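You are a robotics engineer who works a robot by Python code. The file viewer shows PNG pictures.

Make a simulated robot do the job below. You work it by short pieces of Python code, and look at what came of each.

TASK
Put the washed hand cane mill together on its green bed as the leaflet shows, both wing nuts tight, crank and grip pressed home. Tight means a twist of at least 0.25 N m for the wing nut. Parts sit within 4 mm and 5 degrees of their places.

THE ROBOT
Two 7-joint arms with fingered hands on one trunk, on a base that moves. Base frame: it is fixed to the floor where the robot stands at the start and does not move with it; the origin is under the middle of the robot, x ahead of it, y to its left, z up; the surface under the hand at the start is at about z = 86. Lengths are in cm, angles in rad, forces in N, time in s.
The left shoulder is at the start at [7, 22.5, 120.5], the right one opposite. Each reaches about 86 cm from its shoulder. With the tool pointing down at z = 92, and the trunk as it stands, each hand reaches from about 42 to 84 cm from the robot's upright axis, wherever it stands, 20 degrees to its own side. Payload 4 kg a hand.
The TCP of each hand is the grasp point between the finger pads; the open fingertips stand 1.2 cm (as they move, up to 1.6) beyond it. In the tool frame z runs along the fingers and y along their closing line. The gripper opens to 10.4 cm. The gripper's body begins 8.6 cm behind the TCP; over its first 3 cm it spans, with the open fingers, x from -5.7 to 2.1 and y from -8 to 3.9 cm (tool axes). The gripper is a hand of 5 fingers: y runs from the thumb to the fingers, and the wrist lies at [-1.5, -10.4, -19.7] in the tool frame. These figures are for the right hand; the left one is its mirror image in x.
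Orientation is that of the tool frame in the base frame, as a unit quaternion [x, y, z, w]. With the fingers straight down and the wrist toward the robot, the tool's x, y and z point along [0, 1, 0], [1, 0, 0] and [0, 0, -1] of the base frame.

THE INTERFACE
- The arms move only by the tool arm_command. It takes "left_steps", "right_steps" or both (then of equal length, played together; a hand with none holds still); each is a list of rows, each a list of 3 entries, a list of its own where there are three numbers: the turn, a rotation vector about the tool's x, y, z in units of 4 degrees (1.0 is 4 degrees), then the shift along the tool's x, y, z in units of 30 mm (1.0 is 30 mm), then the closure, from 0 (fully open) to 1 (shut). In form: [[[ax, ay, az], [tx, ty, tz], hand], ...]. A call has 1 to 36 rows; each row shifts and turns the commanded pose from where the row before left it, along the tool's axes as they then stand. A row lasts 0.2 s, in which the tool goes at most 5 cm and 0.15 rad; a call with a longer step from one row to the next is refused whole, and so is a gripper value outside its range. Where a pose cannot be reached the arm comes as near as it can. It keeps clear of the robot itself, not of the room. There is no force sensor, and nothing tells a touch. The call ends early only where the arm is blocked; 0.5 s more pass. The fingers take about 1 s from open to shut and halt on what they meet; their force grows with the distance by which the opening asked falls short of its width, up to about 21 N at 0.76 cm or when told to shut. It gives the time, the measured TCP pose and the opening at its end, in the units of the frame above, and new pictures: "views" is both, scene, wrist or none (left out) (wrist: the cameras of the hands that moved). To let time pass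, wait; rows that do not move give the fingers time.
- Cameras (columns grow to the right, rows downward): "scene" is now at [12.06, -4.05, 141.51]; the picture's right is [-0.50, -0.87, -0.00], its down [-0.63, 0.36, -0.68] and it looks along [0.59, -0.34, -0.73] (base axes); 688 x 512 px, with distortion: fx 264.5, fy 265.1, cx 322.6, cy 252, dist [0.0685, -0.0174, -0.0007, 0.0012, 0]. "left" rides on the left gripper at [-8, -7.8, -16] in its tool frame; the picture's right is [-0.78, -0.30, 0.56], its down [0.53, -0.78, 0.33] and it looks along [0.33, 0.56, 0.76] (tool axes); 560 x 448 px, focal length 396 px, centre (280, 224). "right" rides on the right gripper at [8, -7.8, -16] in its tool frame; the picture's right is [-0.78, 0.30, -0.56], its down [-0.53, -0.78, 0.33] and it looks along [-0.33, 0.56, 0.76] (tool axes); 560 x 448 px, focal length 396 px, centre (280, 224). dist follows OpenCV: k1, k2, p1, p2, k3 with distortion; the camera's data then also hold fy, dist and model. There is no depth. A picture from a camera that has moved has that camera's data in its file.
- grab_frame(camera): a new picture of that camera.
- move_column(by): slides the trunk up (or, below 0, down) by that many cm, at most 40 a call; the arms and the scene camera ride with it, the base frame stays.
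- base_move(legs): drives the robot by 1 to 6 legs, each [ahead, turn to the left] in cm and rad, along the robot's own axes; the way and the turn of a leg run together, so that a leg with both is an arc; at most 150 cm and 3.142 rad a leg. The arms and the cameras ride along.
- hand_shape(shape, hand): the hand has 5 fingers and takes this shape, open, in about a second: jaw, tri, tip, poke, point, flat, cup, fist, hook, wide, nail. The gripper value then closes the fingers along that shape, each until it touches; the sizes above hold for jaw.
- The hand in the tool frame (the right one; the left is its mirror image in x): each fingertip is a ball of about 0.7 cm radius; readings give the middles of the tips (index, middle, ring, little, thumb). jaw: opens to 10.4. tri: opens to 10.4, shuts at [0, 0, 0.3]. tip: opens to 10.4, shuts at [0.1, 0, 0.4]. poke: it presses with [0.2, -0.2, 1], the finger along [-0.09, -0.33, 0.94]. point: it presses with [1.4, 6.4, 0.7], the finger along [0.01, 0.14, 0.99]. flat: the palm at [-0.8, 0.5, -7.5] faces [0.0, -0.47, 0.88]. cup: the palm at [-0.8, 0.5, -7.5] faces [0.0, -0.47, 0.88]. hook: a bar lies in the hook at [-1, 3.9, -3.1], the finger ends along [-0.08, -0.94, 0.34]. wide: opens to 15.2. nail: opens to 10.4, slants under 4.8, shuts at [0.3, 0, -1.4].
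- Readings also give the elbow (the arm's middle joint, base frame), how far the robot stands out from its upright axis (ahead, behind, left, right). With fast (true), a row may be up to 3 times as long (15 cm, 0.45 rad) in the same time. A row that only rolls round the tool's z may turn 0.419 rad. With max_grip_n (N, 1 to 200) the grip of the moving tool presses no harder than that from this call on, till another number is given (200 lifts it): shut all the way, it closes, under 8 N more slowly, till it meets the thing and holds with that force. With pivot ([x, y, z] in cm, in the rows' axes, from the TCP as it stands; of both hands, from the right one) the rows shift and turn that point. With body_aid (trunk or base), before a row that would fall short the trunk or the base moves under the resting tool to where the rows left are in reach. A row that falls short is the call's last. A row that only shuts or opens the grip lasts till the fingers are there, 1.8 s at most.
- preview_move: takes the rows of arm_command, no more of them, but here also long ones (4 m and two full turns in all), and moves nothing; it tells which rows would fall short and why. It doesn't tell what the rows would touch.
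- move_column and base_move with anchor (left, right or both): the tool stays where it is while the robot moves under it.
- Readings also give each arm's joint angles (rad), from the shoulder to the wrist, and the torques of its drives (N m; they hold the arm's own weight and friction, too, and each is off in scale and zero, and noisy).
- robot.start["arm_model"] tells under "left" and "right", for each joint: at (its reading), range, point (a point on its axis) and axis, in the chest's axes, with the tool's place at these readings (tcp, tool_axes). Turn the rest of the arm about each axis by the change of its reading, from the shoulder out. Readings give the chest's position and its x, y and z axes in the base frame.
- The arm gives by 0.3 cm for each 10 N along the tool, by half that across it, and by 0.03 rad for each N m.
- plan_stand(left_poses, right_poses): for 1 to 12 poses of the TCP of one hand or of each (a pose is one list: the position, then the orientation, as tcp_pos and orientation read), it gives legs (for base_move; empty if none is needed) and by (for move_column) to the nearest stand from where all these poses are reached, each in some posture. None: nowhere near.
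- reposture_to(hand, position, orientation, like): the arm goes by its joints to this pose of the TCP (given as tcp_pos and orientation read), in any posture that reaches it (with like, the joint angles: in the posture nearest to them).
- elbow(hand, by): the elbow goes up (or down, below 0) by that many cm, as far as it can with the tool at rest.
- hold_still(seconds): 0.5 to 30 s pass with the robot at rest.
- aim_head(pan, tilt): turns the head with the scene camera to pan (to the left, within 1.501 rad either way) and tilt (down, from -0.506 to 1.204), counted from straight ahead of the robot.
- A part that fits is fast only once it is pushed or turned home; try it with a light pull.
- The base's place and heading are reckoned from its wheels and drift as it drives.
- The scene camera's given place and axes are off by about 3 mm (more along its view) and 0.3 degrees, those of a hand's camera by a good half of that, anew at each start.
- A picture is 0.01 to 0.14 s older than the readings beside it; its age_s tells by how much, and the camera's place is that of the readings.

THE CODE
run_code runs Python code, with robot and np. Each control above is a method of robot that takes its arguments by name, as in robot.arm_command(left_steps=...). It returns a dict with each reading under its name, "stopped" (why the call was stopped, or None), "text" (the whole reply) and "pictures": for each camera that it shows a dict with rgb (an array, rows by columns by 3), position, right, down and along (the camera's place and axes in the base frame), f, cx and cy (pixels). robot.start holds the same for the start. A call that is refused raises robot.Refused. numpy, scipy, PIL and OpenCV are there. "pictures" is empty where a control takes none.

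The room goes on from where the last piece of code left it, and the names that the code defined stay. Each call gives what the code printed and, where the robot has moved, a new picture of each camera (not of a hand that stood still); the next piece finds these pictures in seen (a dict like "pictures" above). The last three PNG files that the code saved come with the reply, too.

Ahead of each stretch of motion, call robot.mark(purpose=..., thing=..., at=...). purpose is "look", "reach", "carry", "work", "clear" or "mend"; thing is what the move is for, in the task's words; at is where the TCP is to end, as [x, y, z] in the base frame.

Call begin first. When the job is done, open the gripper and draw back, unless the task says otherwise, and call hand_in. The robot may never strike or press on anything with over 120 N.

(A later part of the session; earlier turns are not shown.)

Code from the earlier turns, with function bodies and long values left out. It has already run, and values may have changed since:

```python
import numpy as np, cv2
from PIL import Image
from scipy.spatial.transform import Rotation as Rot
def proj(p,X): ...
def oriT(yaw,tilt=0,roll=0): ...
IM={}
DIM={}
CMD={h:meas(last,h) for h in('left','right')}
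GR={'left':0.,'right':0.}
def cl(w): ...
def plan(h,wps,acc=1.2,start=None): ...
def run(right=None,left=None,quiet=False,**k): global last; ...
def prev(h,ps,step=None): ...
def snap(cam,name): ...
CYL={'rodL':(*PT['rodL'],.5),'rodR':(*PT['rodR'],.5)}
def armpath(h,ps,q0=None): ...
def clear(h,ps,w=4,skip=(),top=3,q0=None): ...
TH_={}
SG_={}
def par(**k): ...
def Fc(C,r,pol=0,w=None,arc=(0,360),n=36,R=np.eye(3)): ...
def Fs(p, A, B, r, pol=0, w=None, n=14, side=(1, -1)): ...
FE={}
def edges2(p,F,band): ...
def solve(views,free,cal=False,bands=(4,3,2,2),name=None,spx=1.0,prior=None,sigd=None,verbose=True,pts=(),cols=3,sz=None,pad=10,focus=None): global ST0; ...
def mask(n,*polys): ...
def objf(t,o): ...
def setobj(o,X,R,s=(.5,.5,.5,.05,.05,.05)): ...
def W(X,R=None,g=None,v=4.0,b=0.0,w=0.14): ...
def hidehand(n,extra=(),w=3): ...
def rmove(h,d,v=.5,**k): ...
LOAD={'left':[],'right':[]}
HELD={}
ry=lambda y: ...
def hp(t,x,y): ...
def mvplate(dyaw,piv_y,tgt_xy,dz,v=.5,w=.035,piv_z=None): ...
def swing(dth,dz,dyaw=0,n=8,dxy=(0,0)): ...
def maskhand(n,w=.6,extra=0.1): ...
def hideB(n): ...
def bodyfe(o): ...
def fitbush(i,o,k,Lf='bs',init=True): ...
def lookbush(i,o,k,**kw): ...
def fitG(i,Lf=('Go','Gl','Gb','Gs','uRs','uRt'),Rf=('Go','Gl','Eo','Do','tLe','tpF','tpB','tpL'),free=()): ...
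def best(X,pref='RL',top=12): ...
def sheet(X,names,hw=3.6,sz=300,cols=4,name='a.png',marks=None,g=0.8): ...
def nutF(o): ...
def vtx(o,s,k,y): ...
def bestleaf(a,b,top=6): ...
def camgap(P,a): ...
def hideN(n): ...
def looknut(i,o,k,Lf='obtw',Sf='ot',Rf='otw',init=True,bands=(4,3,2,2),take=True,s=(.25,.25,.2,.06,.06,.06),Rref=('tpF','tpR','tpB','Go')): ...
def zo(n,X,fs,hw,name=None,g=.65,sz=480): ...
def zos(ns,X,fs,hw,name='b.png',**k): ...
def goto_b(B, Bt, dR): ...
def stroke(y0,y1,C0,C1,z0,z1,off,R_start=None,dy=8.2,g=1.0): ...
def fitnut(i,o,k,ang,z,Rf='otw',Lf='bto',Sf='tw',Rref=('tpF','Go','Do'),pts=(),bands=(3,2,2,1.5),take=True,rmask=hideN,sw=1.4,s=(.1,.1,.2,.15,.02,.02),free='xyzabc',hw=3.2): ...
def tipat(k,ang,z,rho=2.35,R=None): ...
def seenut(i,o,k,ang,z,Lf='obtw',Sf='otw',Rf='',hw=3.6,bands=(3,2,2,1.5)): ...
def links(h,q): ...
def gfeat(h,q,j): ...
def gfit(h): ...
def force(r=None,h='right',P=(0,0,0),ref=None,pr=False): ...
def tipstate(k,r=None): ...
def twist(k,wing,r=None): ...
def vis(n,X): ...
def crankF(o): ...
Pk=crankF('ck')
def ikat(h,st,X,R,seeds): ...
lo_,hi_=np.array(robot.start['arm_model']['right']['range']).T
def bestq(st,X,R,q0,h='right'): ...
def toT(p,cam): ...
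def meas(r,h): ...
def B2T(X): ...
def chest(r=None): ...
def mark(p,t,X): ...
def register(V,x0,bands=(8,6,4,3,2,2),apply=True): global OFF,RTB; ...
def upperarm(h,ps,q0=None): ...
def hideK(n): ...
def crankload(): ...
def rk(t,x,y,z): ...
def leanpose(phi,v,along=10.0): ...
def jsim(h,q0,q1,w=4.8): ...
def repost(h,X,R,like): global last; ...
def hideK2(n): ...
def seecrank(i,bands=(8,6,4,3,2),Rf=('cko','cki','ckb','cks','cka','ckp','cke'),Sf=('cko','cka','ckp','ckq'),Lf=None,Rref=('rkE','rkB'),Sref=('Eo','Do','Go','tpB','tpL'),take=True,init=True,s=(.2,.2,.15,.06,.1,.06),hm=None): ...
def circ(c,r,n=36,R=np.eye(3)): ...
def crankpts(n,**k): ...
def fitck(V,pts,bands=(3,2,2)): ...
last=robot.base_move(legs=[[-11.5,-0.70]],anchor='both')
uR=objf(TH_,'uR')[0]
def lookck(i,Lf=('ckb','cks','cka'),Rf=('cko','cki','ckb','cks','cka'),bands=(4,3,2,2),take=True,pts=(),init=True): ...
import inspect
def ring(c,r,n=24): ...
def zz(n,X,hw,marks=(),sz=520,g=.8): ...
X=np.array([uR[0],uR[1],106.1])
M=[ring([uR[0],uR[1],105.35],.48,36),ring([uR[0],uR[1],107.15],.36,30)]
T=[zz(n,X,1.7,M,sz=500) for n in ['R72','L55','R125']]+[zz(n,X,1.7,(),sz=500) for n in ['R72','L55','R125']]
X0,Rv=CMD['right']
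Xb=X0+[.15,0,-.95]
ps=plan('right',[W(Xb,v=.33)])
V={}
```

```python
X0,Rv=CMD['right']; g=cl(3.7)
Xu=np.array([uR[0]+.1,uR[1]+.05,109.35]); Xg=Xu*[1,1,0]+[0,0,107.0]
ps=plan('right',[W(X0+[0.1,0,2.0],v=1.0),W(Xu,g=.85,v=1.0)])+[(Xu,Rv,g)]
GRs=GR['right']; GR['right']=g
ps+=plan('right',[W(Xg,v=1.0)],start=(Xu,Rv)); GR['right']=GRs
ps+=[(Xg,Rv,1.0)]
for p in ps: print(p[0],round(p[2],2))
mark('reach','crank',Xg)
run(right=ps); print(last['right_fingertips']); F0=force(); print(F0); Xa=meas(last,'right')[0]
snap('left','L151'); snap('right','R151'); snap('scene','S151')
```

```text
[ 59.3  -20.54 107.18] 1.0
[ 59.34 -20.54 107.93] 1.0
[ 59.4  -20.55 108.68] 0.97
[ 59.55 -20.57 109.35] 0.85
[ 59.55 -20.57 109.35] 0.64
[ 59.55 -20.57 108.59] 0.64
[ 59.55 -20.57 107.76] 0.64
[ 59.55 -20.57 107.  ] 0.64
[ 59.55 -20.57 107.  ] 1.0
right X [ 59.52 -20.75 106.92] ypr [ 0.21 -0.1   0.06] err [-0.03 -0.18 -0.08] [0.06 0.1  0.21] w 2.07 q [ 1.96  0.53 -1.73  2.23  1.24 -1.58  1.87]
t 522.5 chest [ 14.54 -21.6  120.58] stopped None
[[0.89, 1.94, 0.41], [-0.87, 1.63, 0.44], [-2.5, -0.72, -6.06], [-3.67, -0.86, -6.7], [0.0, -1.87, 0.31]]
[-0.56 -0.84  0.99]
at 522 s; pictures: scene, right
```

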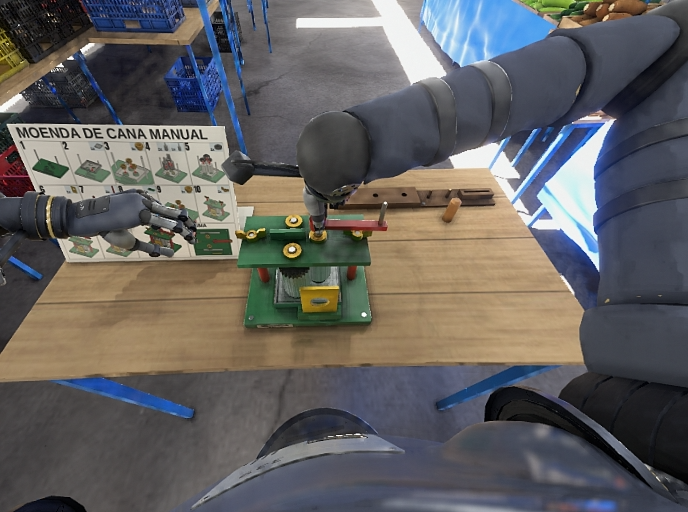

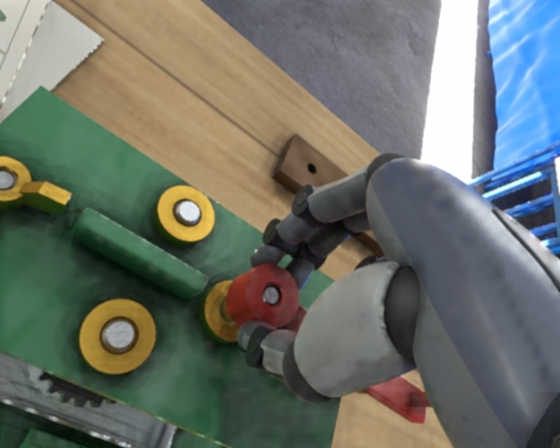

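```python
mark('work','crank',CMD['right'][0]+[0,0,.4])
rmove('right',[0,0,.4],v=.25); print(last['right_fingertips'],force(),meas(last,'right')[0]-Xa)
snap('left','L152'); snap('right','R152'); snap('scene','S152')
X=uR+[0,0,-1.2]
T=[zz(n,X,2.8,(),sz=480) for n in ['L151','R151','S151','L152','R152','S152']]
Image.fromarray(np.vstack([np.hstack(T[:3]),np.hstack(T[3:])])).save('a.png')
```

```text
right X [ 59.57 -20.76 107.03] ypr [ 0.15 -0.16 -0.03] err [ 0.02 -0.19 -0.37] [-0.03  0.16  0.15] w 2.07 q [ 1.96  0.52 -1.72  2.23  1.24 -1.59  1.87]
t 523.4 chest [ 14.55 -21.64 120.43] stopped None
[[0.88, 1.8, 0.46], [-0.87, 1.63, 0.44], [-2.47, -0.44, -6.49], [-3.66, -0.6, -6.99], [0.0, -1.87, 0.31]] [-0.53 -1.54 -7.24] [ 0.05 -0.01  0.11]
at 523 s; pictures: scene, a.png
```

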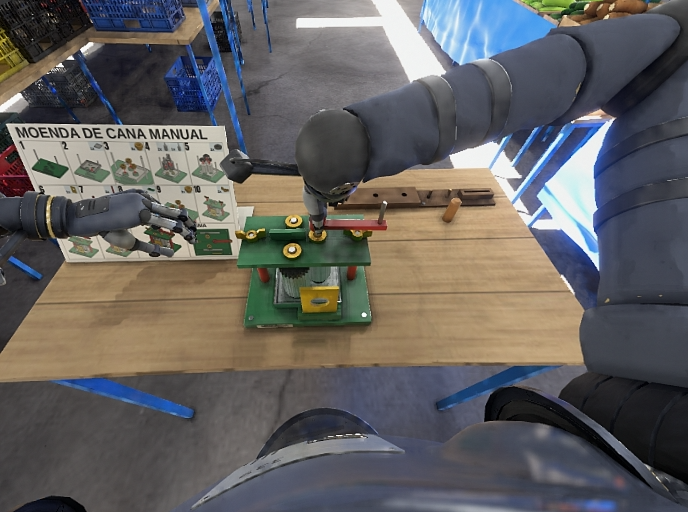

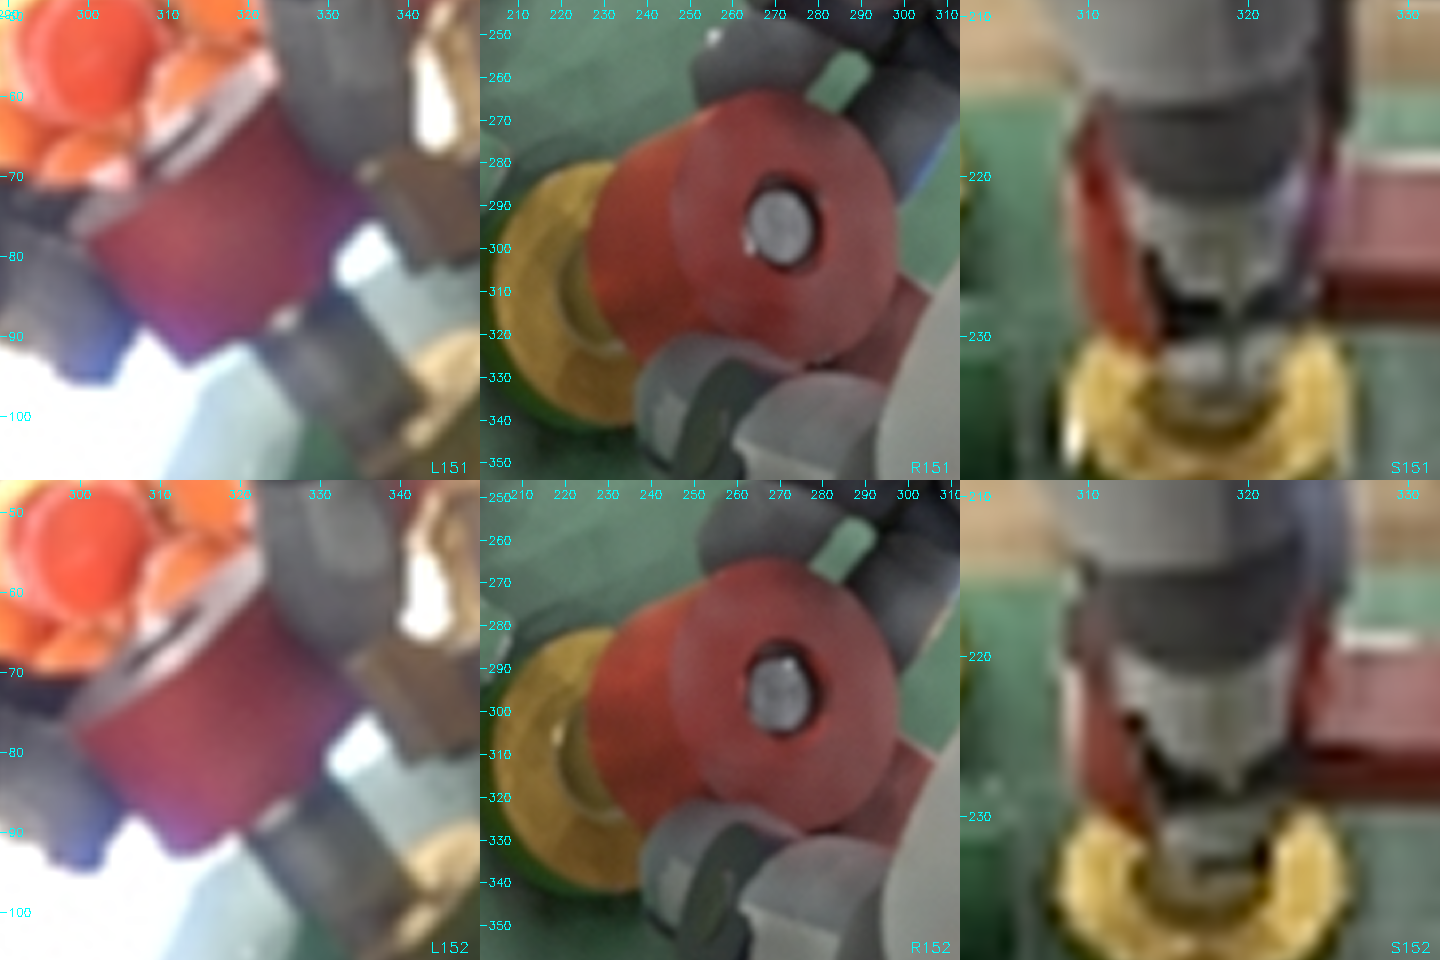

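```python
G0=np.array([79.4,-57.04,89.5])
print(best(G0))
c=[]
for n,p in IM.items():
    if n[0] not in 'LR': continue
    d=G0-p['position']; z=d@p['along']
    if z<3: continue
    uv=proj(p,G0[None])[0]
    if not(25<uv[0]<535 and 25<uv[1]<423): continue
    c.append((round(float(z),1),n,round(float(np.degrees(np.arcsin(-d[2]/np.linalg.norm(d)))))))
c.sort(); print(c[:30])
ns=[a[1] for a in c[:20]]
T=[zz(n,G0,5,(),sz=310) for n in ns]
Image.fromarray(np.vstack([np.hstack(T[i:i+5]) for i in range(0,20,5)])).save('a.png')
import os; print([f for f in os.listdir('.') if f.endswith('png')])
```

```text
[(np.float64(19.7), 'R63', [65, 423], 81, -72), (np.float64(20.8), 'R45', [265, 124], 45, 21), (np.float64(22.2), 'R46', [246, 134], 48, 22), (np.float64(23.3), 'R44', [240, 151], 51, 21), (np.float64(26.5), 'R64', [46, 419], 83, -73), (np.float64(29.0), 'R74', [452, 120], 24, -27), (np.float64(29.0), 'R75', [452, 120], 24, -27), (np.float64(29.8), 'R96', [466, 177], 26, 40), (np.float64(30.3), 'R78', [418, 119], 27, -24), (np.float64(30.4), 'R76', [433, 132], 26, -27), (np.float64(30.5), 'R77', [416, 123], 27, -25), (np.float64(31.8), 'R79', [400, 131], 29, -24)]
[(20.8, 'R45', 46), (22.2, 'R46', 49), (23.3, 'R44', 51), (26.5, 'R64', 84), (29.0, 'R74', 24), (29.0, 'R75', 25), (29.8, 'R96', 27), (30.3, 'R78', 27), (30.4, 'R76', 27), (30.5, 'R77', 28), (31.8, 'R79', 30), (32.4, 'R91', 23), (34.8, 'R80', 35), (35.2, 'R73', 34), (35.6, 'R81', 37), (35.6, 'R82', 37), (49.1, 'R111', 34), (49.6, 'R105', 31), (49.8, 'R112', 35), (51.6, 'R104', 33), (54.4, 'L49', 28), (54.6, 'R103', 35), (55.0, 'R2', 60), (55.5, 'R151', 33), (55.5, 'R152', 33), (56.1, 'R150', 33), (56.6, 'R149', 34), (57.5, 'R148', 34), (58.7, 'R147', 30), (58.8, 'L48', 32)]
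['a.png', 'c.png', 'd.png', 'b.png']
at 523 s; pictures: a.png
```

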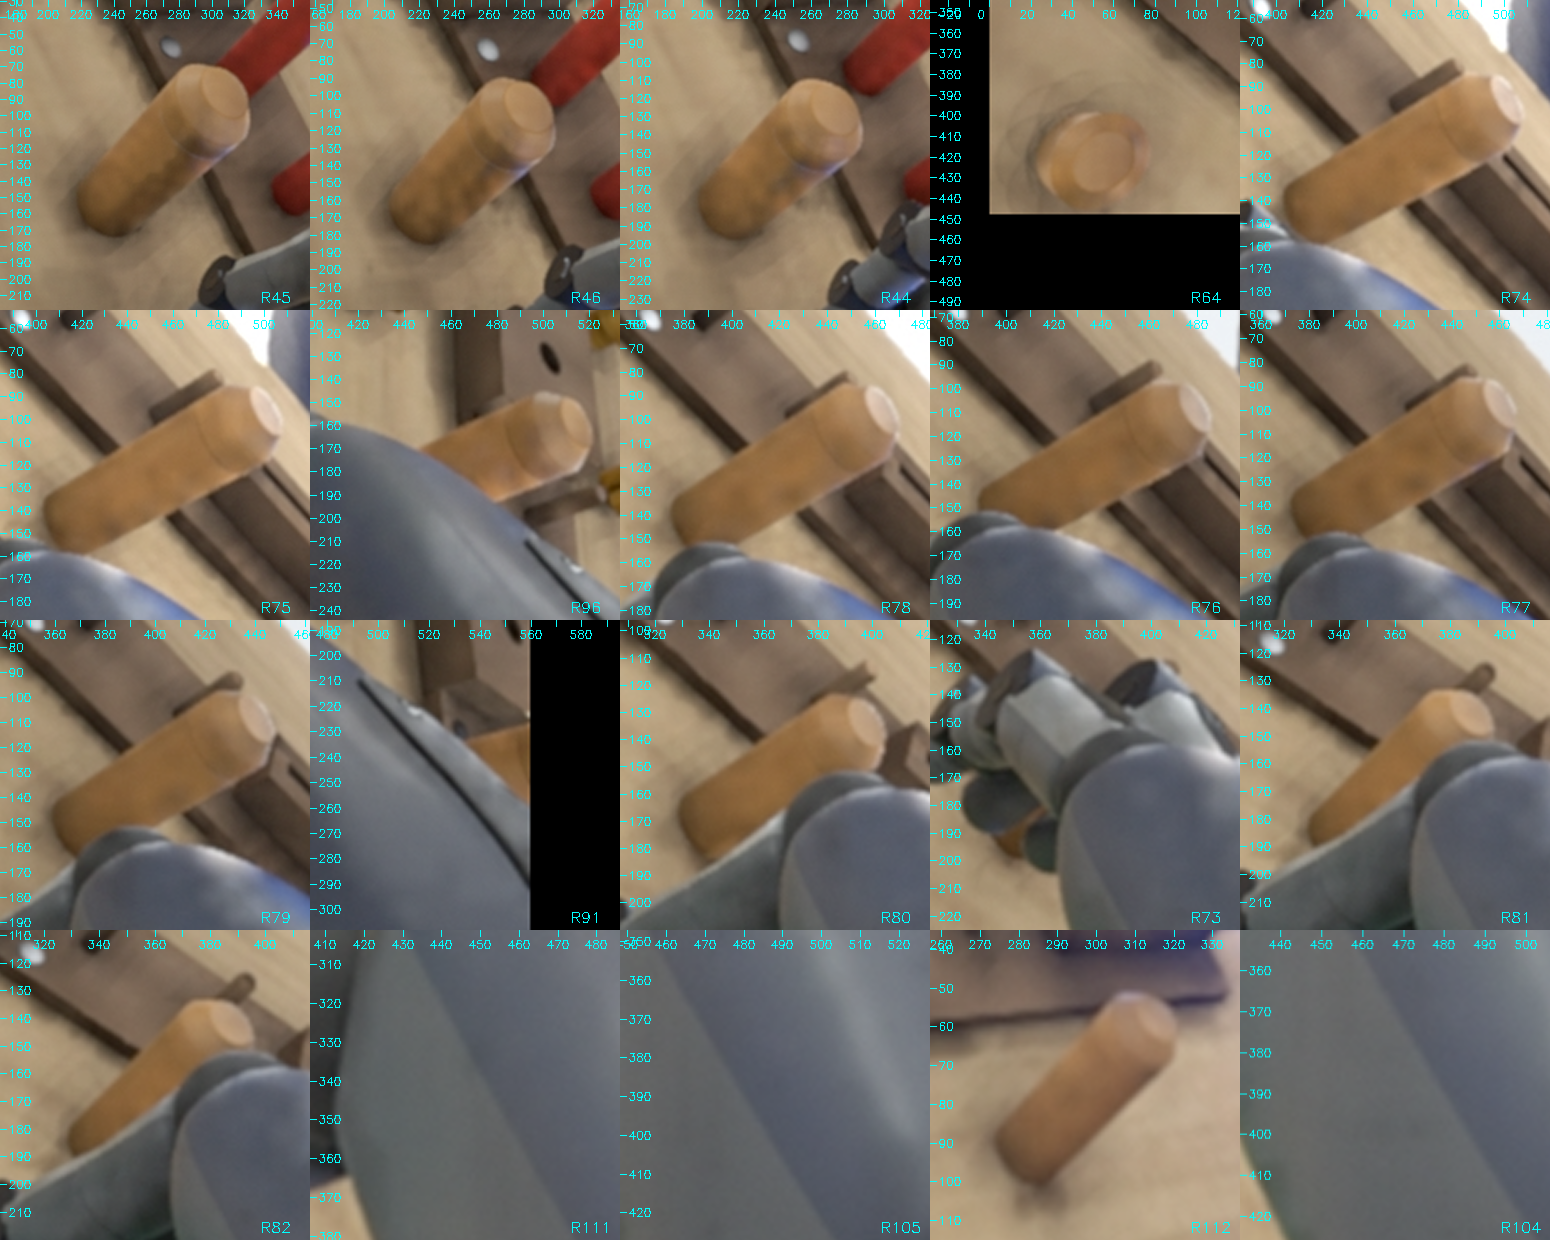

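```python
def Pw(t,z): X,R=objf(t,'wg'); return X+R[:,2]*z
def wgb(t,p):
    X,R=objf(t,'wg'); d=R.T@(p['position']-X); a=np.degrees(np.arctan2(d[1],d[0])); return Fc(X+R[:,2]*t['Wb'],t['Wr']-t['Wc'],arc=(a-60,a+60),n=14,R=R)
FE['wgb']=wgb
FE['wgs']=lambda t,p:Fs(p,Pw(t,.5),Pw(t,5.0),t['Wr'],n=14)
FE['wgl']=lambda t,p:Fs(p,Pw(t,.5),Pw(t,3.0),t['Wr'],n=10)
FE['wgt']=lambda t,p:Fc(Pw(t,t['Wh']),t['Wt'],n=20,R=objf(t,'wg')[1])
par(Wr=(1.2,.2),Wh=(6.95,.3),Wt=(.75,.2),Wb=(0,.1),Wc=(0.03,.1))
setobj('wg',np.array([79.4,-57.04,85.9]),np.eye(3),s=(.5,.5,.05,.001,.001,.001))
ns=['R45','R44','R64','R75','R78','R96','R112']
svD={n:DIM.get(n,np.zeros(6)).copy() for n in ns}; svM={n:IM[n].pop('mask',None) for n in ns}
V={n:['wgs','wgb','wgt'] for n in ns}; V['R64']=['wgt']; V['R96']=['wgt']
solve(V,['wgx','wgy','wgz','Wr','Wh','Wt'],bands=(6,4,3,2,2),name='a.png',cols=4)
snap('scene','S153')
P=Pk(TH_,TH_['Kp'],0,TH_['KH']); print('pin top',P)
print(best(P))
T=[zz(n,P-[0,0,2],3.5,[FE['ckp'](TH_,IM[n])[0],FE['ckq'](TH_,IM[n])[0]],sz=380) for n in ['S153','S148','L148','R148']]+[zz('S153',np.array([79.4,-57,89.5]),6,[FE[f](TH_,IM['S153'])[0] for f in ('wgs','wgb','wgt')],sz=380)]
Image.fromarray(np.hstack(T)).save('b.png')
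```

```text
wgx=79.358(0.047) wgy=-57.291(0.037) wgz=85.862(0.039) Wr=1.275(0.008) Wh=7.273(0.022) Wt=0.800(0.008)
   R45 d [-0.01  0.11  0.04] [ 0.1  -0.01  0.01] mad 0.25 wgs:18/28 wgb:12/14 wgt:14/20
   R44 d [-0.   -0.13  0.01] [-0.14 -0.02 -0.02] mad 0.42 wgs:19/28 wgb:12/14 wgt:14/20
   R64 d [ 0.    0.05 -0.04] [0.07 0.02 0.03] mad 0.42 wgt:14/20
   R75 d [ 0.03 -0.02 -0.03] [-0.03 -0.04  0.  ] mad 0.30 wgs:22/28 wgb:12/14 wgt:20/20
   R78 d [-0.02 -0.04 -0.01] [-0.04  0.02  0.02] mad 0.29 wgs:20/28 wgb:10/14 wgt:17/20
   R96 d [ 0.   -0.02 -0.  ] [-0.02 -0.    0.01] mad 0.13 wgt:18/20
   R112 d [ 0.04 -0.02 -0.01] [-0.04 -0.08 -0.03] mad 0.15 wgs:25/28 wgb:14/14 wgt:17/20
pin top [ 58.85 -31.74 111.21]
[(np.float64(10.7), 'R126', [434, 420], 34, 4), (np.float64(11.1), 'R125', [346, 289], 38, 27), (np.float64(11.6), 'R110', [302, 299], 51, 74), (np.float64(12.5), 'R109', [289, 305], 52, 74), (np.float64(14.3), 'R111', [442, 340], 34, -50), (np.float64(16.1), 'R112', [431, 243], 31, -101), (np.float64(17.0), 'L49', [74, 22], 15, -66), (np.float64(19.1), 'R151', [492, 398], 30, -69), (np.float64(19.1), 'R152', [491, 403], 30, -69), (np.float64(19.8), 'R71', [249, 385], 60, -17), (np.float64(19.9), 'R150', [479, 402], 32, -68), (np.float64(20.0), 'R47', [172, 142], 54, 90)]
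at 523 s; pictures: a.png, b.png
```

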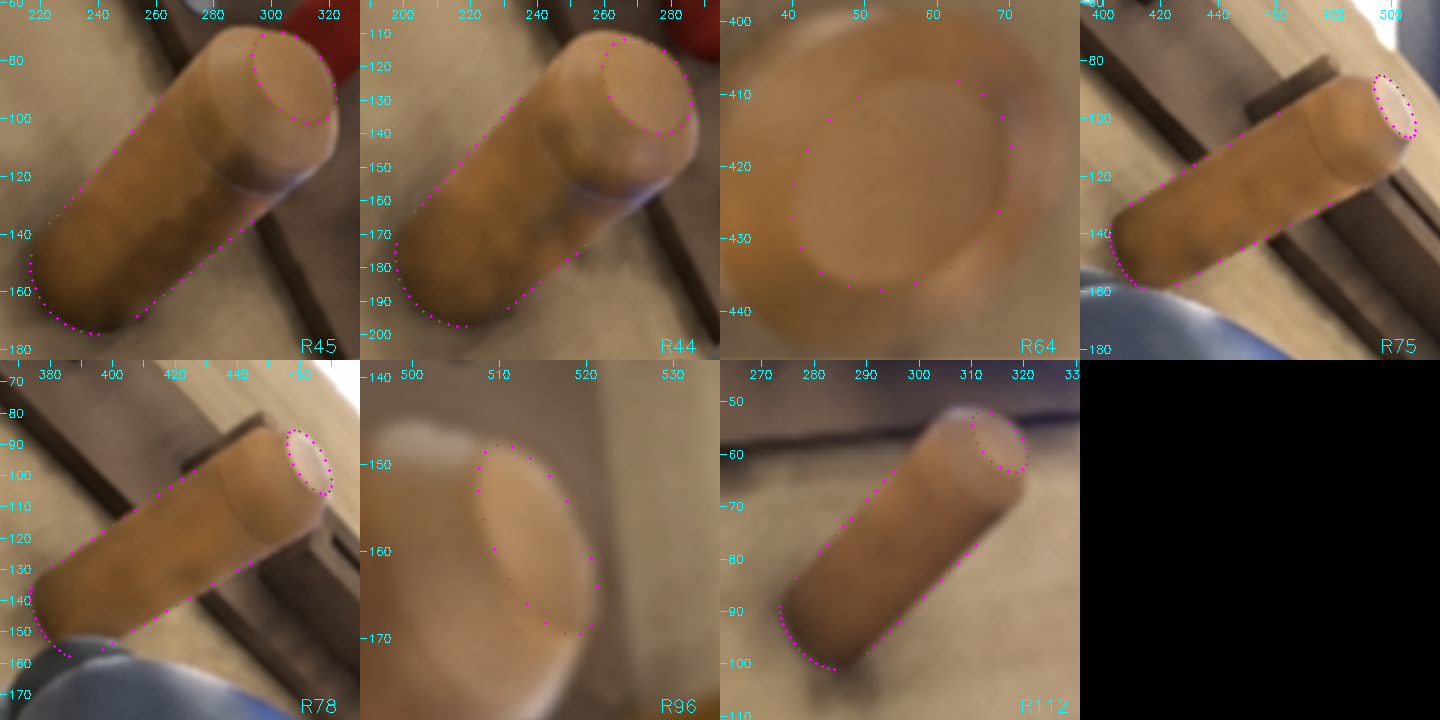

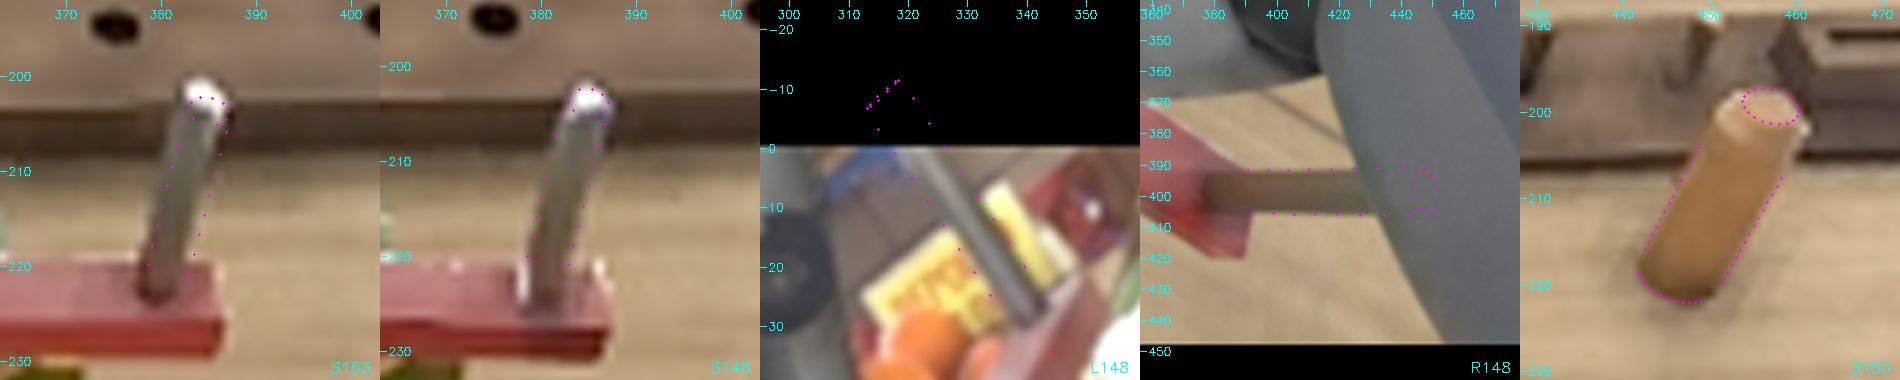

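```python
Pp=Pk(TH_,TH_['Kp'],0,TH_['KH'])
CYL['pin']=(Pp[0],Pp[1],111.2,.45); CYL['hub']=(59.43,-20.6,107.4,1.5)
for i in range(2,13,1): a=Pk(TH_,i,0,0); CYL['arm%d'%i]=(a[0],a[1],106.4,1.0)
CYL['grip']=(79.36,-57.29,93.14,1.3)
Gx=np.array([79.36,-57.29,90.9])
for dz in (8,12):
  for yp,yq in ((-15,0),(-15,15),(0,15),(-15,-15)):
    D=np.array([0,0,dz]); st=(CMD['right'][0].copy(),CMD['right'][1])
    wp=[W(np.array([62,-32,117])-D,oriT(0),b=5),W(Gx+[0,0,9]-D,oriT(yp),b=3),W(Gx-D),W(Gx+[0,0,9]-D,b=3),W(np.array([66,-41,118])-D,oriT(yq),b=5),W(np.array([Pp[0],Pp[1],117.5])-D),W(np.array([Pp[0],Pp[1],111])-D)]
    ps=plan('right',wp,start=st); A=armpath('right',ps); Q=np.array([a[0] for a in A])
    i=int(np.argmin([p[0][2] for p in ps]))
    print(dz,yp,yq,all(a[1] for a in A),'pick',Q[i].round(2),'place',Q[-3].round(2),'margin',np.minimum(Q-lo_,hi_-Q).min(0).round(2))
print(lo_,hi_)
```

```text
8 -15 0 True pick [ 1.51  1.15 -2.04  1.53  0.82 -0.72  1.32] place [ 2.01  0.93 -1.79  2.45  1.19 -1.53  1.7 ] margin [0.9  0.96 0.53 0.05 1.56 0.42 1.16]
8 -15 15 True pick [ 1.51  1.15 -2.04  1.53  0.82 -0.72  1.32] place [ 2.01  1.04 -1.8   2.45  1.19 -1.35  1.38] margin [0.89 0.96 0.53 0.04 1.54 0.42 1.16]
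8 0 15 True pick [ 1.51  1.18 -2.04  1.49  1.   -0.53  0.92] place [ 2.01  1.04 -1.8   2.45  1.19 -1.35  1.38] margin [0.89 0.96 0.53 0.04 1.54 0.42 1.16]
8 -15 -15 True pick [ 1.51  1.15 -2.04  1.53  0.82 -0.72  1.32] place [ 1.99  0.82 -1.77  2.41  1.25 -1.7   1.98] margin [0.92 0.96 0.53 0.08 1.52 0.28 0.97]
12 -15 0 True pick [ 1.43  1.09 -2.07  1.46  0.75 -0.64  1.42] place [ 1.93  0.92 -1.88  2.47  1.05 -1.49  1.76] margin [0.96 0.96 0.49 0.04 1.62 0.42 1.15]
12 -15 15 True pick [ 1.43  1.09 -2.07  1.46  0.75 -0.64  1.42] place [ 1.94  1.04 -1.9   2.47  1.04 -1.3   1.45] margin [0.95 0.96 0.49 0.04 1.62 0.42 1.15]
12 0 15 True pick [ 1.44  1.12 -2.08  1.42  0.91 -0.44  1.04] place [ 1.95  1.03 -1.9   2.47  1.04 -1.29  1.45] margin [0.94 0.96 0.47 0.04 1.62 0.42 1.15]
12 -15 -15 True pick [ 1.43  1.09 -2.07  1.46  0.75 -0.64  1.42] place [ 1.91  0.81 -1.85  2.43  1.12 -1.67  2.04] margin [0.98 0.96 0.49 0.08 1.62 0.32 0.91]
[-1.15 -0.4  -2.57  0.03 -2.86 -2.01 -3.  ] [2.97 2.57 2.57 2.51 2.86 2.01 3.  ]
at 523 s; pictures: none, as the robot has not moved
```

```python
for dz in (0,3,6,10):
  for yq in (-35,-20,0,30,50,65):
    D=np.array([0,0,dz]); st=(CMD['right'][0].copy(),CMD['right'][1])
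    wp=[W(np.array([62,-25,115])-D,oriT(0),b=5),W(Gx+[0,0,9]-D,oriT(-15),b=3),W(Gx-D),W(Gx+[0,0,9]-D,b=3),W(np.array([66,-41,117])-D,oriT(yq),b=5),W(np.array([Pp[0],Pp[1],116.8])-D),W(np.array([Pp[0],Pp[1],111])-D,v=1)]
    ps=plan('right',wp,start=st); A=armpath('right',ps); Q=np.array([a[0] for a in A])
    print(dz,yq,all(a[1] for a in A),'hi',Q[-7].round(2),'lo',Q[-1].round(2),'m',np.minimum(Q-lo_,hi_-Q)[-8:].min(0).round(2)[[1,3,5]])
```

```text
0 -35 True hi [ 2.15  0.69 -1.6   2.19  1.6  -1.99  2.16] lo [ 2.05  0.7  -1.68  2.28  1.49 -1.93  2.26] m [1.09 0.24 0.02]
0 -20 True hi [ 2.17  0.78 -1.61  2.26  1.54 -1.85  1.9 ] lo [ 2.07  0.79 -1.69  2.35  1.41 -1.79  2.  ] m [1.18 0.17 0.16]
0 0 True hi [ 2.19  0.91 -1.61  2.31  1.51 -1.64  1.53] lo [ 2.09  0.93 -1.7   2.4   1.35 -1.58  1.62] m [1.32 0.11 0.37]
0 30 True hi [ 2.17  1.09 -1.62  2.29  1.6  -1.34  0.91] lo [ 2.07  1.12 -1.7   2.38  1.43 -1.25  0.97] m [1.44 0.14 0.67]
0 50 True hi [ 2.14  1.14 -1.62  2.21  1.78 -1.2   0.44] lo [ 2.04  1.18 -1.7   2.3   1.63 -1.1   0.47] m [1.38 0.21 0.8 ]
0 65 True hi [ 2.11  1.15 -1.62  2.13  1.95 -1.17  0.07] lo [ 2.01  1.19 -1.7   2.22  1.82 -1.05  0.08] m [1.38 0.3  0.82]
3 -35 True hi [ 2.1   0.7  -1.64  2.24  1.55 -1.95  2.21] lo [ 1.99  0.69 -1.73  2.31  1.42 -1.89  2.3 ] m [1.1  0.21 0.05]
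3 -20 True hi [ 2.13  0.79 -1.65  2.31  1.48 -1.81  1.95] lo [ 2.02  0.79 -1.75  2.38  1.33 -1.76  2.05] m [1.19 0.13 0.19]
3 0 True hi [ 2.15  0.93 -1.66  2.36  1.43 -1.6   1.58] lo [ 2.04  0.93 -1.76  2.43  1.25 -1.54  1.67] m [1.33 0.08 0.41]
3 30 True hi [ 2.14  1.11 -1.68  2.34  1.52 -1.28  0.94] lo [ 2.03  1.13 -1.77  2.41  1.32 -1.2   1.01] m [1.43 0.1  0.73]
3 50 True hi [ 2.11  1.17 -1.69  2.26  1.71 -1.14  0.45] lo [ 2.01  1.2  -1.77  2.33  1.53 -1.03  0.5 ] m [1.37 0.18 0.87]
3 65 True hi [ 2.08  1.17 -1.69  2.18  1.89 -1.1   0.07] lo [ 1.98  1.2  -1.77  2.25  1.75 -0.98  0.09] m [1.36 0.27 0.9 ]
6 -35 True hi [ 2.04  0.7  -1.69  2.28  1.48 -1.92  2.26] lo [ 1.94  0.69 -1.78  2.33  1.34 -1.86  2.35] m [1.09 0.19 0.09]
6 -20 True hi [ 2.08  0.79 -1.7   2.35  1.4  -1.78  2.  ] lo [ 1.96  0.78 -1.8   2.4   1.24 -1.73  2.09] m [1.18 0.11 0.23]
6 0 True hi [ 2.1   0.93 -1.72  2.4   1.34 -1.56  1.63] lo [ 1.98  0.93 -1.82  2.46  1.14 -1.51  1.72] m [1.33 0.06 0.44]
6 30 True hi [ 2.1   1.12 -1.75  2.38  1.42 -1.22  0.98] lo [ 1.98  1.13 -1.84  2.43  1.21 -1.15  1.06] m [1.42 0.08 0.78]
6 50 True hi [ 2.09  1.18 -1.76  2.3   1.63 -1.07  0.47] lo [ 1.98  1.2  -1.85  2.35  1.43 -0.96  0.53] m [1.36 0.16 0.93]
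6 65 True hi [ 2.06  1.19 -1.76  2.22  1.83 -1.03  0.08] lo [ 1.96  1.21 -1.85  2.27  1.67 -0.91  0.09] m [1.36 0.25 0.97]
10 -35 True hi [ 1.97  0.69 -1.75  2.32  1.39 -1.88  2.32] lo [ 1.86  0.67 -1.86  2.34  1.23 -1.83  2.4 ] m [1.07 0.17 0.13]
10 -20 True hi [ 2.01  0.78 -1.78  2.39  1.29 -1.74  2.07] lo [ 1.89  0.76 -1.89  2.41  1.11 -1.7   2.15] m [1.17 0.1  0.27]
10 0 True hi [ 2.04  0.93 -1.81  2.45  1.21 -1.52  1.7 ] lo [ 1.91  0.91 -1.92  2.47  0.99 -1.48  1.79] m [1.32 0.04 0.49]
10 30 True hi [ 2.06  1.13 -1.85  2.42  1.28 -1.15  1.04] lo [ 1.92  1.13 -1.94  2.45  1.04 -1.08  1.13] m [1.41 0.07 0.86]
10 50 True hi [ 2.06  1.19 -1.88  2.34  1.5  -0.98  0.51] lo [ 1.94  1.2  -1.96  2.36  1.29 -0.87  0.58] m [1.35 0.15 1.03]
10 65 True hi [ 2.04  1.2  -1.88  2.26  1.73 -0.92  0.08] lo [ 1.93  1.2  -1.97  2.28  1.56 -0.8   0.11] m [1.35 0.24 1.07]
at 523 s; pictures: none, as the robot has not moved
```

```python
X0,Rv=CMD['right']; g=cl(4.6); Rg=oriT(-15)
ps=[(X0+[0,0,-.3],Rv,g)]
GRs=GR['right']; GR['right']=g
ps+=plan('right',[W(X0+[0,0,7.5],v=3,b=4),W([69,-38,114],oriT(-8),v=4.5,b=6),W(Gx+[0,0,11],Rg,v=4.5,b=4),W(Gx+[0,0,4.6],v=2.5)],start=(ps[0][0],Rv)); GR['right']=GRs
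print(clear('right',ps[4:],4.6,skip=('hub','shaftR'),top=4)); print(min(upperarm('right',ps)))
prev('right',ps)
XL,RL=CMD['left']; pl=plan('left',[W(XL+[-2,1,9],v=1.5)]); prev('left',pl); print(len(ps),len(pl))
pcl=IM['L152']['position']+[-2,1,9]; q=dict(IM['L152']); q['position']=pcl; print(proj(q,np.array([Pp,Pp+[0,0,7],Pp-[0,0,5],[55.7,-16,103.3],[54,-30,102.3]])))
for p in ps: print(p[0])
```

```text
([('grip', (1.9, 13, [0, -3, 0])), ('pin', (3.4, 2, [0, -3, 0])), ('arm5', (7.1, 1, [0, -3, 0])), ('arm6', (7.1, 1, [0, -3, 0]))], 'IK ok', [1.72, 1.26, -1.92, 1.67, 1.03, -0.98, 1.07], 'elbow', [42.0, -71.0, 122.0])
21.0
right 18 rows: ['every row is in reach']
left 7 rows: ['every row is in reach']
18 7
[[349.11  64.96]
 [314.56  14.03]
 [371.34  97.74]
 [398.27 179.91]
 [422.65 109.46]]
[ 59.55 -20.57 107.1 ]
[ 59.55 -20.57 108.21]
[ 59.55 -20.57 110.45]
[ 59.79 -21.02 113.27]
[ 61.09 -23.42 114.71]
[ 63.09 -27.11 114.56]
[ 65.17 -30.94 114.36]
[ 67.25 -34.77 114.06]
[ 69.27 -38.51 113.11]
[ 71.18 -42.06 111.44]
[ 72.99 -45.43 109.34]
[ 74.8  -48.8  107.23]
[ 76.61 -52.16 105.12]
[ 78.2  -55.13 103.17]
[ 79.08 -56.77 101.12]
[ 79.36 -57.29  98.8 ]
[ 79.36 -57.29  96.62]
[ 79.36 -57.29  95.5 ]
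at 523 s; pictures: scene
```

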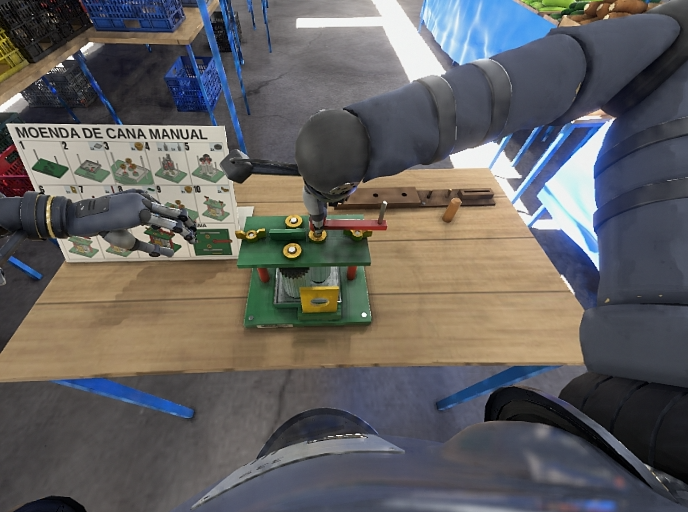

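```python
mark('clear','crank',ps[0][0])
run(right=ps[:1],quiet=True)
mark('reach','grip',ps[-1][0])
run(right=ps[1:],left=pl)
snap('right','R154'); snap('scene','S154'); snap('left','L154')
hidehand('R154')
setobj('wg',np.array([79.36,-57.29,85.87]),np.eye(3),s=(.5,.5,.03,.001,.001,.001))
solve({'R154':['wgs','wgb','wgt']},['wgx','wgy','wgz'],bands=(8,6,4,3,2,2),name='a.png',sigd=np.ones(6)*1e-4)
print(last['right_fingertips'])
```

```text
right X [ 79.39 -57.42  95.51] ypr [-15.04  -0.     0.  ] err [ 0.03 -0.13  0.01] [ 0.    0.   -0.04] w 4.52 q [ 1.71  1.26 -1.9   1.67  1.03 -0.98  1.06]
left X [ 55.02   5.13 113.21] ypr [-70.05  28.27  -0.18] err [ 0.19 -0.14  0.  ] [0. 0. 0.] w 3.55 q [ 1.07  1.27 -0.81  1.95  2.35 -1.06 -0.87]
t 528.8 chest [ 14.57 -21.59 120.57] stopped None
wgx=79.331(0.015) wgy=-57.305(0.020) wgz=85.877(0.029)
   R154 d [-0.  0.  0.] [ 0. -0.  0.] mad 0.32 wgs:23/28 wgb:8/14 wgt:18/20
[[0.92, 3.05, 0.35], [-0.78, 3.07, 0.53], [-2.52, -0.74, -5.65], [-3.6, -0.83, -6.16], [0.07, -3.11, 0.28]]
at 529 s; pictures: scene, right, left, a.png
```

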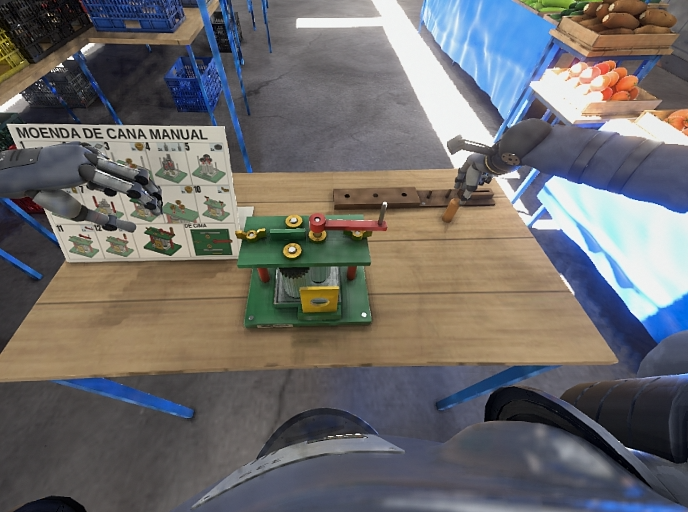

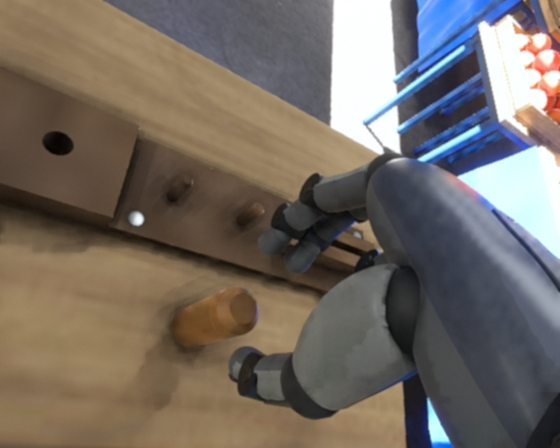

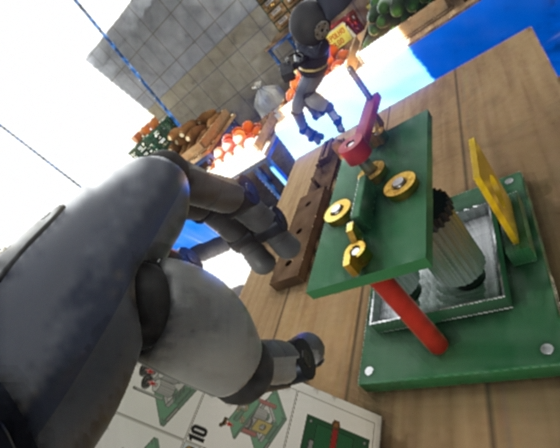

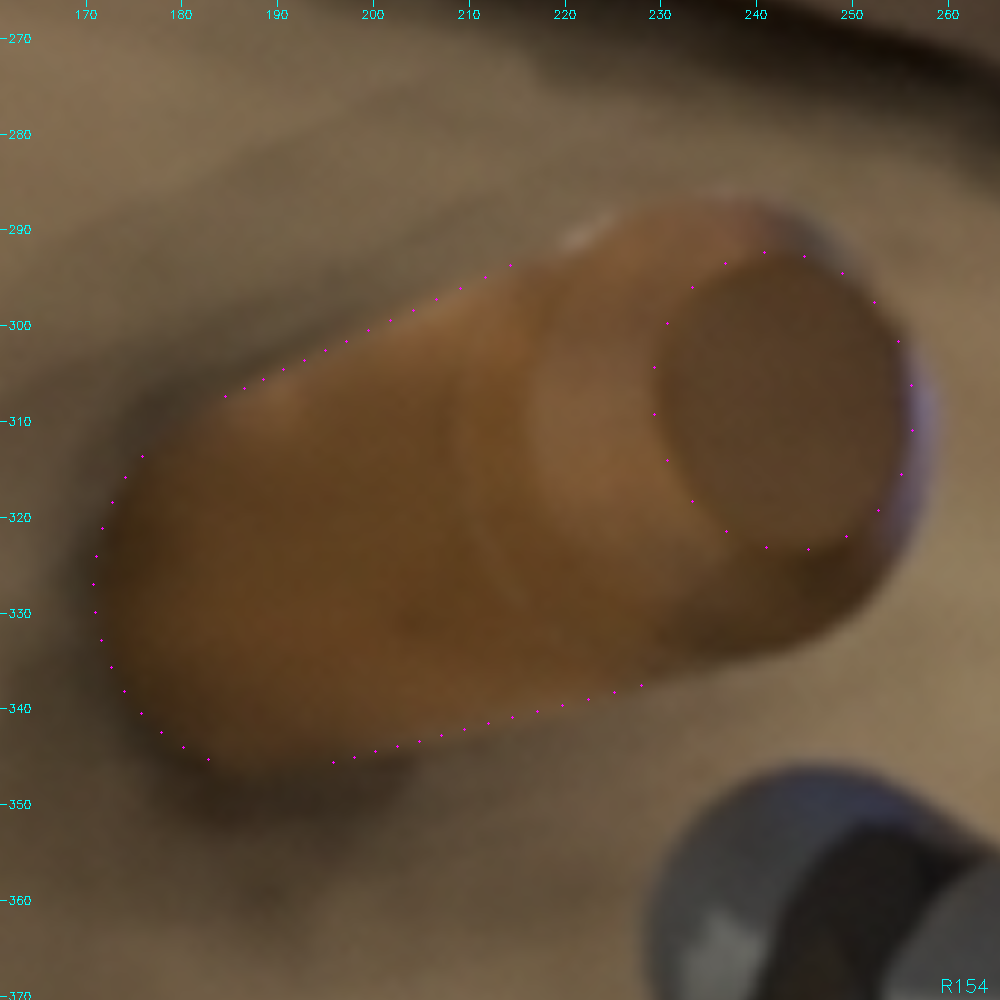

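```python
hidehand('L154')
for k,s in zip('xyzabc',(.1,.1,.05,.05,.01,.01)): SG_['ck'+k]=s
SG_['Kq']=.05
V={'S154':['cko','ckb','cka','ckp','cke','ckq','Eo','Do','tpF','tpL','sFL','sFR','n2o'],'L154':['cko','ckb','cks','cka','ckp','Eo','Do','n2t','tpF','tpFl','tpL','sBL','sFL']}
solve(V,['ck'+a for a in 'xyzabc']+['Kp','KH','Kq'],bands=(3,2,2,1.5),name='a.png',focus=['ckp','cka'],pad=10,cols=2)
Pp=Pk(TH_,TH_['Kp'],0,TH_['KH']); print('pin top',Pp,'base',Pk(TH_,TH_['Kp'],0,-1.0),np.degrees(TH_['cka']))
Xg=np.array([79.22,-57.17,90.9])
mark('reach','grip',Xg)
ps=plan('right',[W(Xg,v=1.6)]); ps+=[(Xg,ps[-1][1],1.0)]
run(right=ps); print(last['right_fingertips'],force())
snap('right','R155'); snap('scene','S155')
```

```text
ckx=59.403(0.035) cky=-20.539(0.042) ckz=107.382(0.028) cka=-1.615(0.005) ckb=-0.009(0.005) ckc=0.003(0.008) Kp=11.187(0.058) KH=3.849(0.104) Kq=0.361(0.022)
   S154 d [0.01 0.02 0.01] [-0.01 -0.01  0.05] mad 0.16 cko:27/28 ckb:12/12 cka:24/28 ckp:15/16 cke:6/6 ckq:10/10 Eo:40/40 Do:40/40 tpF:30/30 tpL:17/20 sFL:20/20 sFR:20/20 n2o:24/24
   L154 d [0.1  0.01 0.04] [-0.02 -0.05 -0.04] mad 0.34 cko:28/28 ckb:12/12 cks:5/10 cka:15/28 ckp:16/16 Eo:40/40 Do:40/40 n2t:26/26 tpF:30/30 tpFl:26/30 tpL:18/20 sBL:20/20 sFL:10/20
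pin top [ 58.9  -31.68 111.33] base [ 58.91 -31.72 106.48] -92.53858182472747
right X [ 79.24 -57.36  90.93] ypr [-15.04  -0.     0.  ] err [ 0.02 -0.19  0.03] [ 0.    0.   -0.04] w 1.69 q [ 1.6   1.24 -1.92  1.64  0.94 -0.89  1.15]
t 531.4 chest [ 14.58 -21.59 120.56] stopped None
[[0.9, 1.34, 0.39], [-0.91, 1.37, 0.41], [-2.57, -0.66, -5.77], [-3.66, -0.79, -6.3], [-0.08, -1.8, 0.3]] [ 0.07 -0.29 -0.24]
at 531 s; pictures: scene, right, a.png
```

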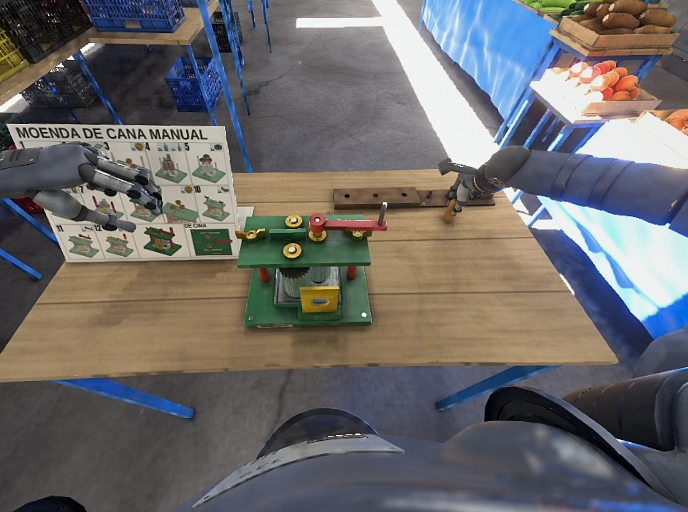

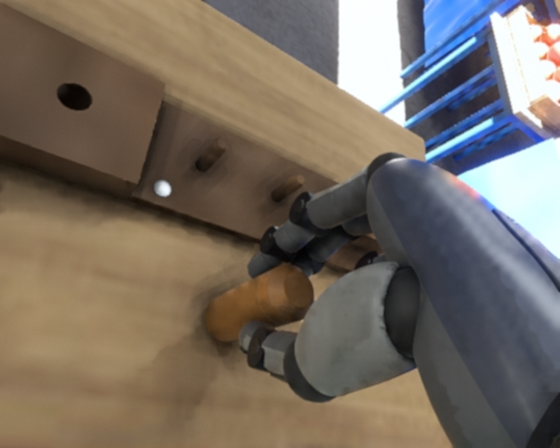

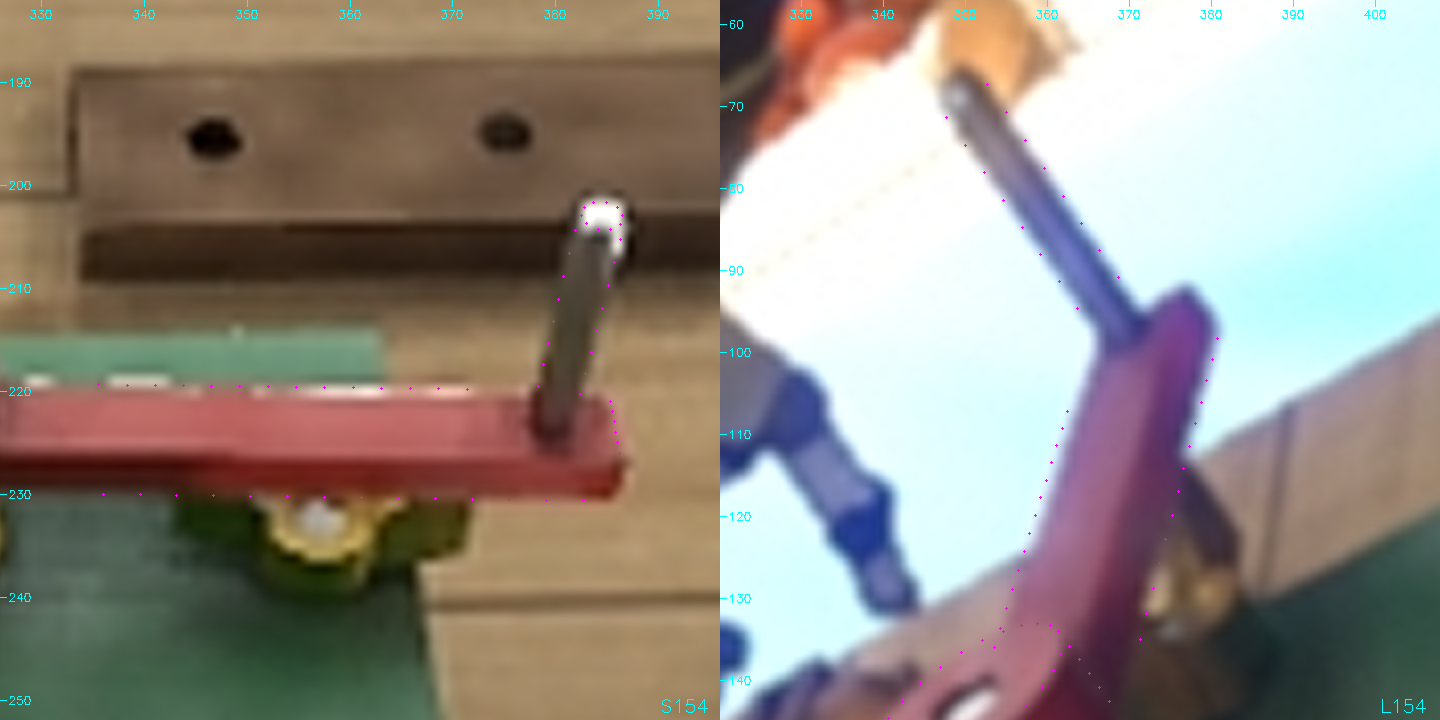

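```python
def hideW(n): mask(n,[(244,258),(258,238),(262,222),(300,183),(385,150),(560,255),(560,448),(320,412),(245,378),(236,355),(234,335),(245,317),(275,324),(294,328),(302,314),(316,298),(316,282),(298,264),(286,259),(262,274),(250,280)])
hideW('R155')
setobj('wg',np.array([79.33,-57.3,85.87]),np.eye(3),s=(.5,.5,.03,.001,.03,.03))
solve({'R155':['wgs','wgb','wgt']},['wgx','wgy','wgz','wgb','wgc'],bands=(6,4,3,2,2),name='a.png',sigd=np.ones(6)*1e-4)
Xo,Ro=objf(TH_,'wg'); Xt,Rt=meas(last,'right'); HELD['right']=(Rt.T@(Xo-Xt),Rt.T@Ro); print(HELD['right'])
r,Q=HELD['right']; LOAD['right']=[tuple(map(float,(*(r+Q@[0,0,z]),1.4))) for z in (1.2,3,5)]
Rp=oriT(0); Xh=Pp+[0,0,1.0]-Rp@r+[0,.14,0]; print(Xh)
X0=CMD['right'][0]
ps=plan('right',[W(X0+[0,0,8],v=3,b=4),W([66.5,-41,119],oriT(-4),v=4,b=6),W(Xh+[0,0,1.3],Rp,v=3,b=1.5),W(Xh,v=1)])
print(clear('right',ps[3:],2,skip=('grip',),top=4)); print(min(upperarm('right',ps))); prev('right',ps)
for p in ps: print(p[0])
```

```text
wgx=78.891(0.026) wgy=-57.228(0.028) wgz=85.873(0.029) wgb=0.036(0.005) wgc=0.010(0.005)
   R155 d [-0. -0.  0.] [-0. -0. -0.] mad 0.30 wgs:12/28 wgb:7/14 wgt:13/20
(array([ 0.04, -0.37,  5.06]), array([[ 0.26,  0.97, -0.  ],
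       [ 0.97, -0.26,  0.04],
       [ 0.04, -0.01, -1.  ]]))
[ 59.27 -31.58 117.39]
([('pin', (0.9, 13, [0, 0, 4])), ('arm10', (5.7, 13, [0, 0, 4])), ('arm11', (5.7, 13, [0, 0, 4])), ('arm12', (5.7, 13, [0, 0, 4]))], 'IK ok', [2.16, 0.91, -1.57, 2.29, 1.5, -1.66, 1.52], 'elbow', [48.0, -64.0, 133.0])
27.6
right 17 rows: ['every row is in reach']
[ 79.22 -57.17  91.99]
[ 79.22 -57.17  94.19]
[ 79.08 -56.99  97.05]
[ 78.39 -56.11  99.82]
[ 76.86 -54.17 102.63]
[ 75.16 -52.01 105.32]
[ 73.46 -49.84 108.01]
[ 71.76 -47.68 110.69]
[ 70.06 -45.52 113.38]
[ 68.31 -43.3  115.99]
[ 66.44 -40.9  117.79]
[ 64.75 -38.71 118.62]
[ 63.   -36.44 118.85]
[ 61.25 -34.16 118.77]
[ 59.93 -32.44 118.7 ]
[ 59.31 -31.63 118.27]
[ 59.27 -31.58 117.39]
at 531 s; pictures: scene, a.png
```

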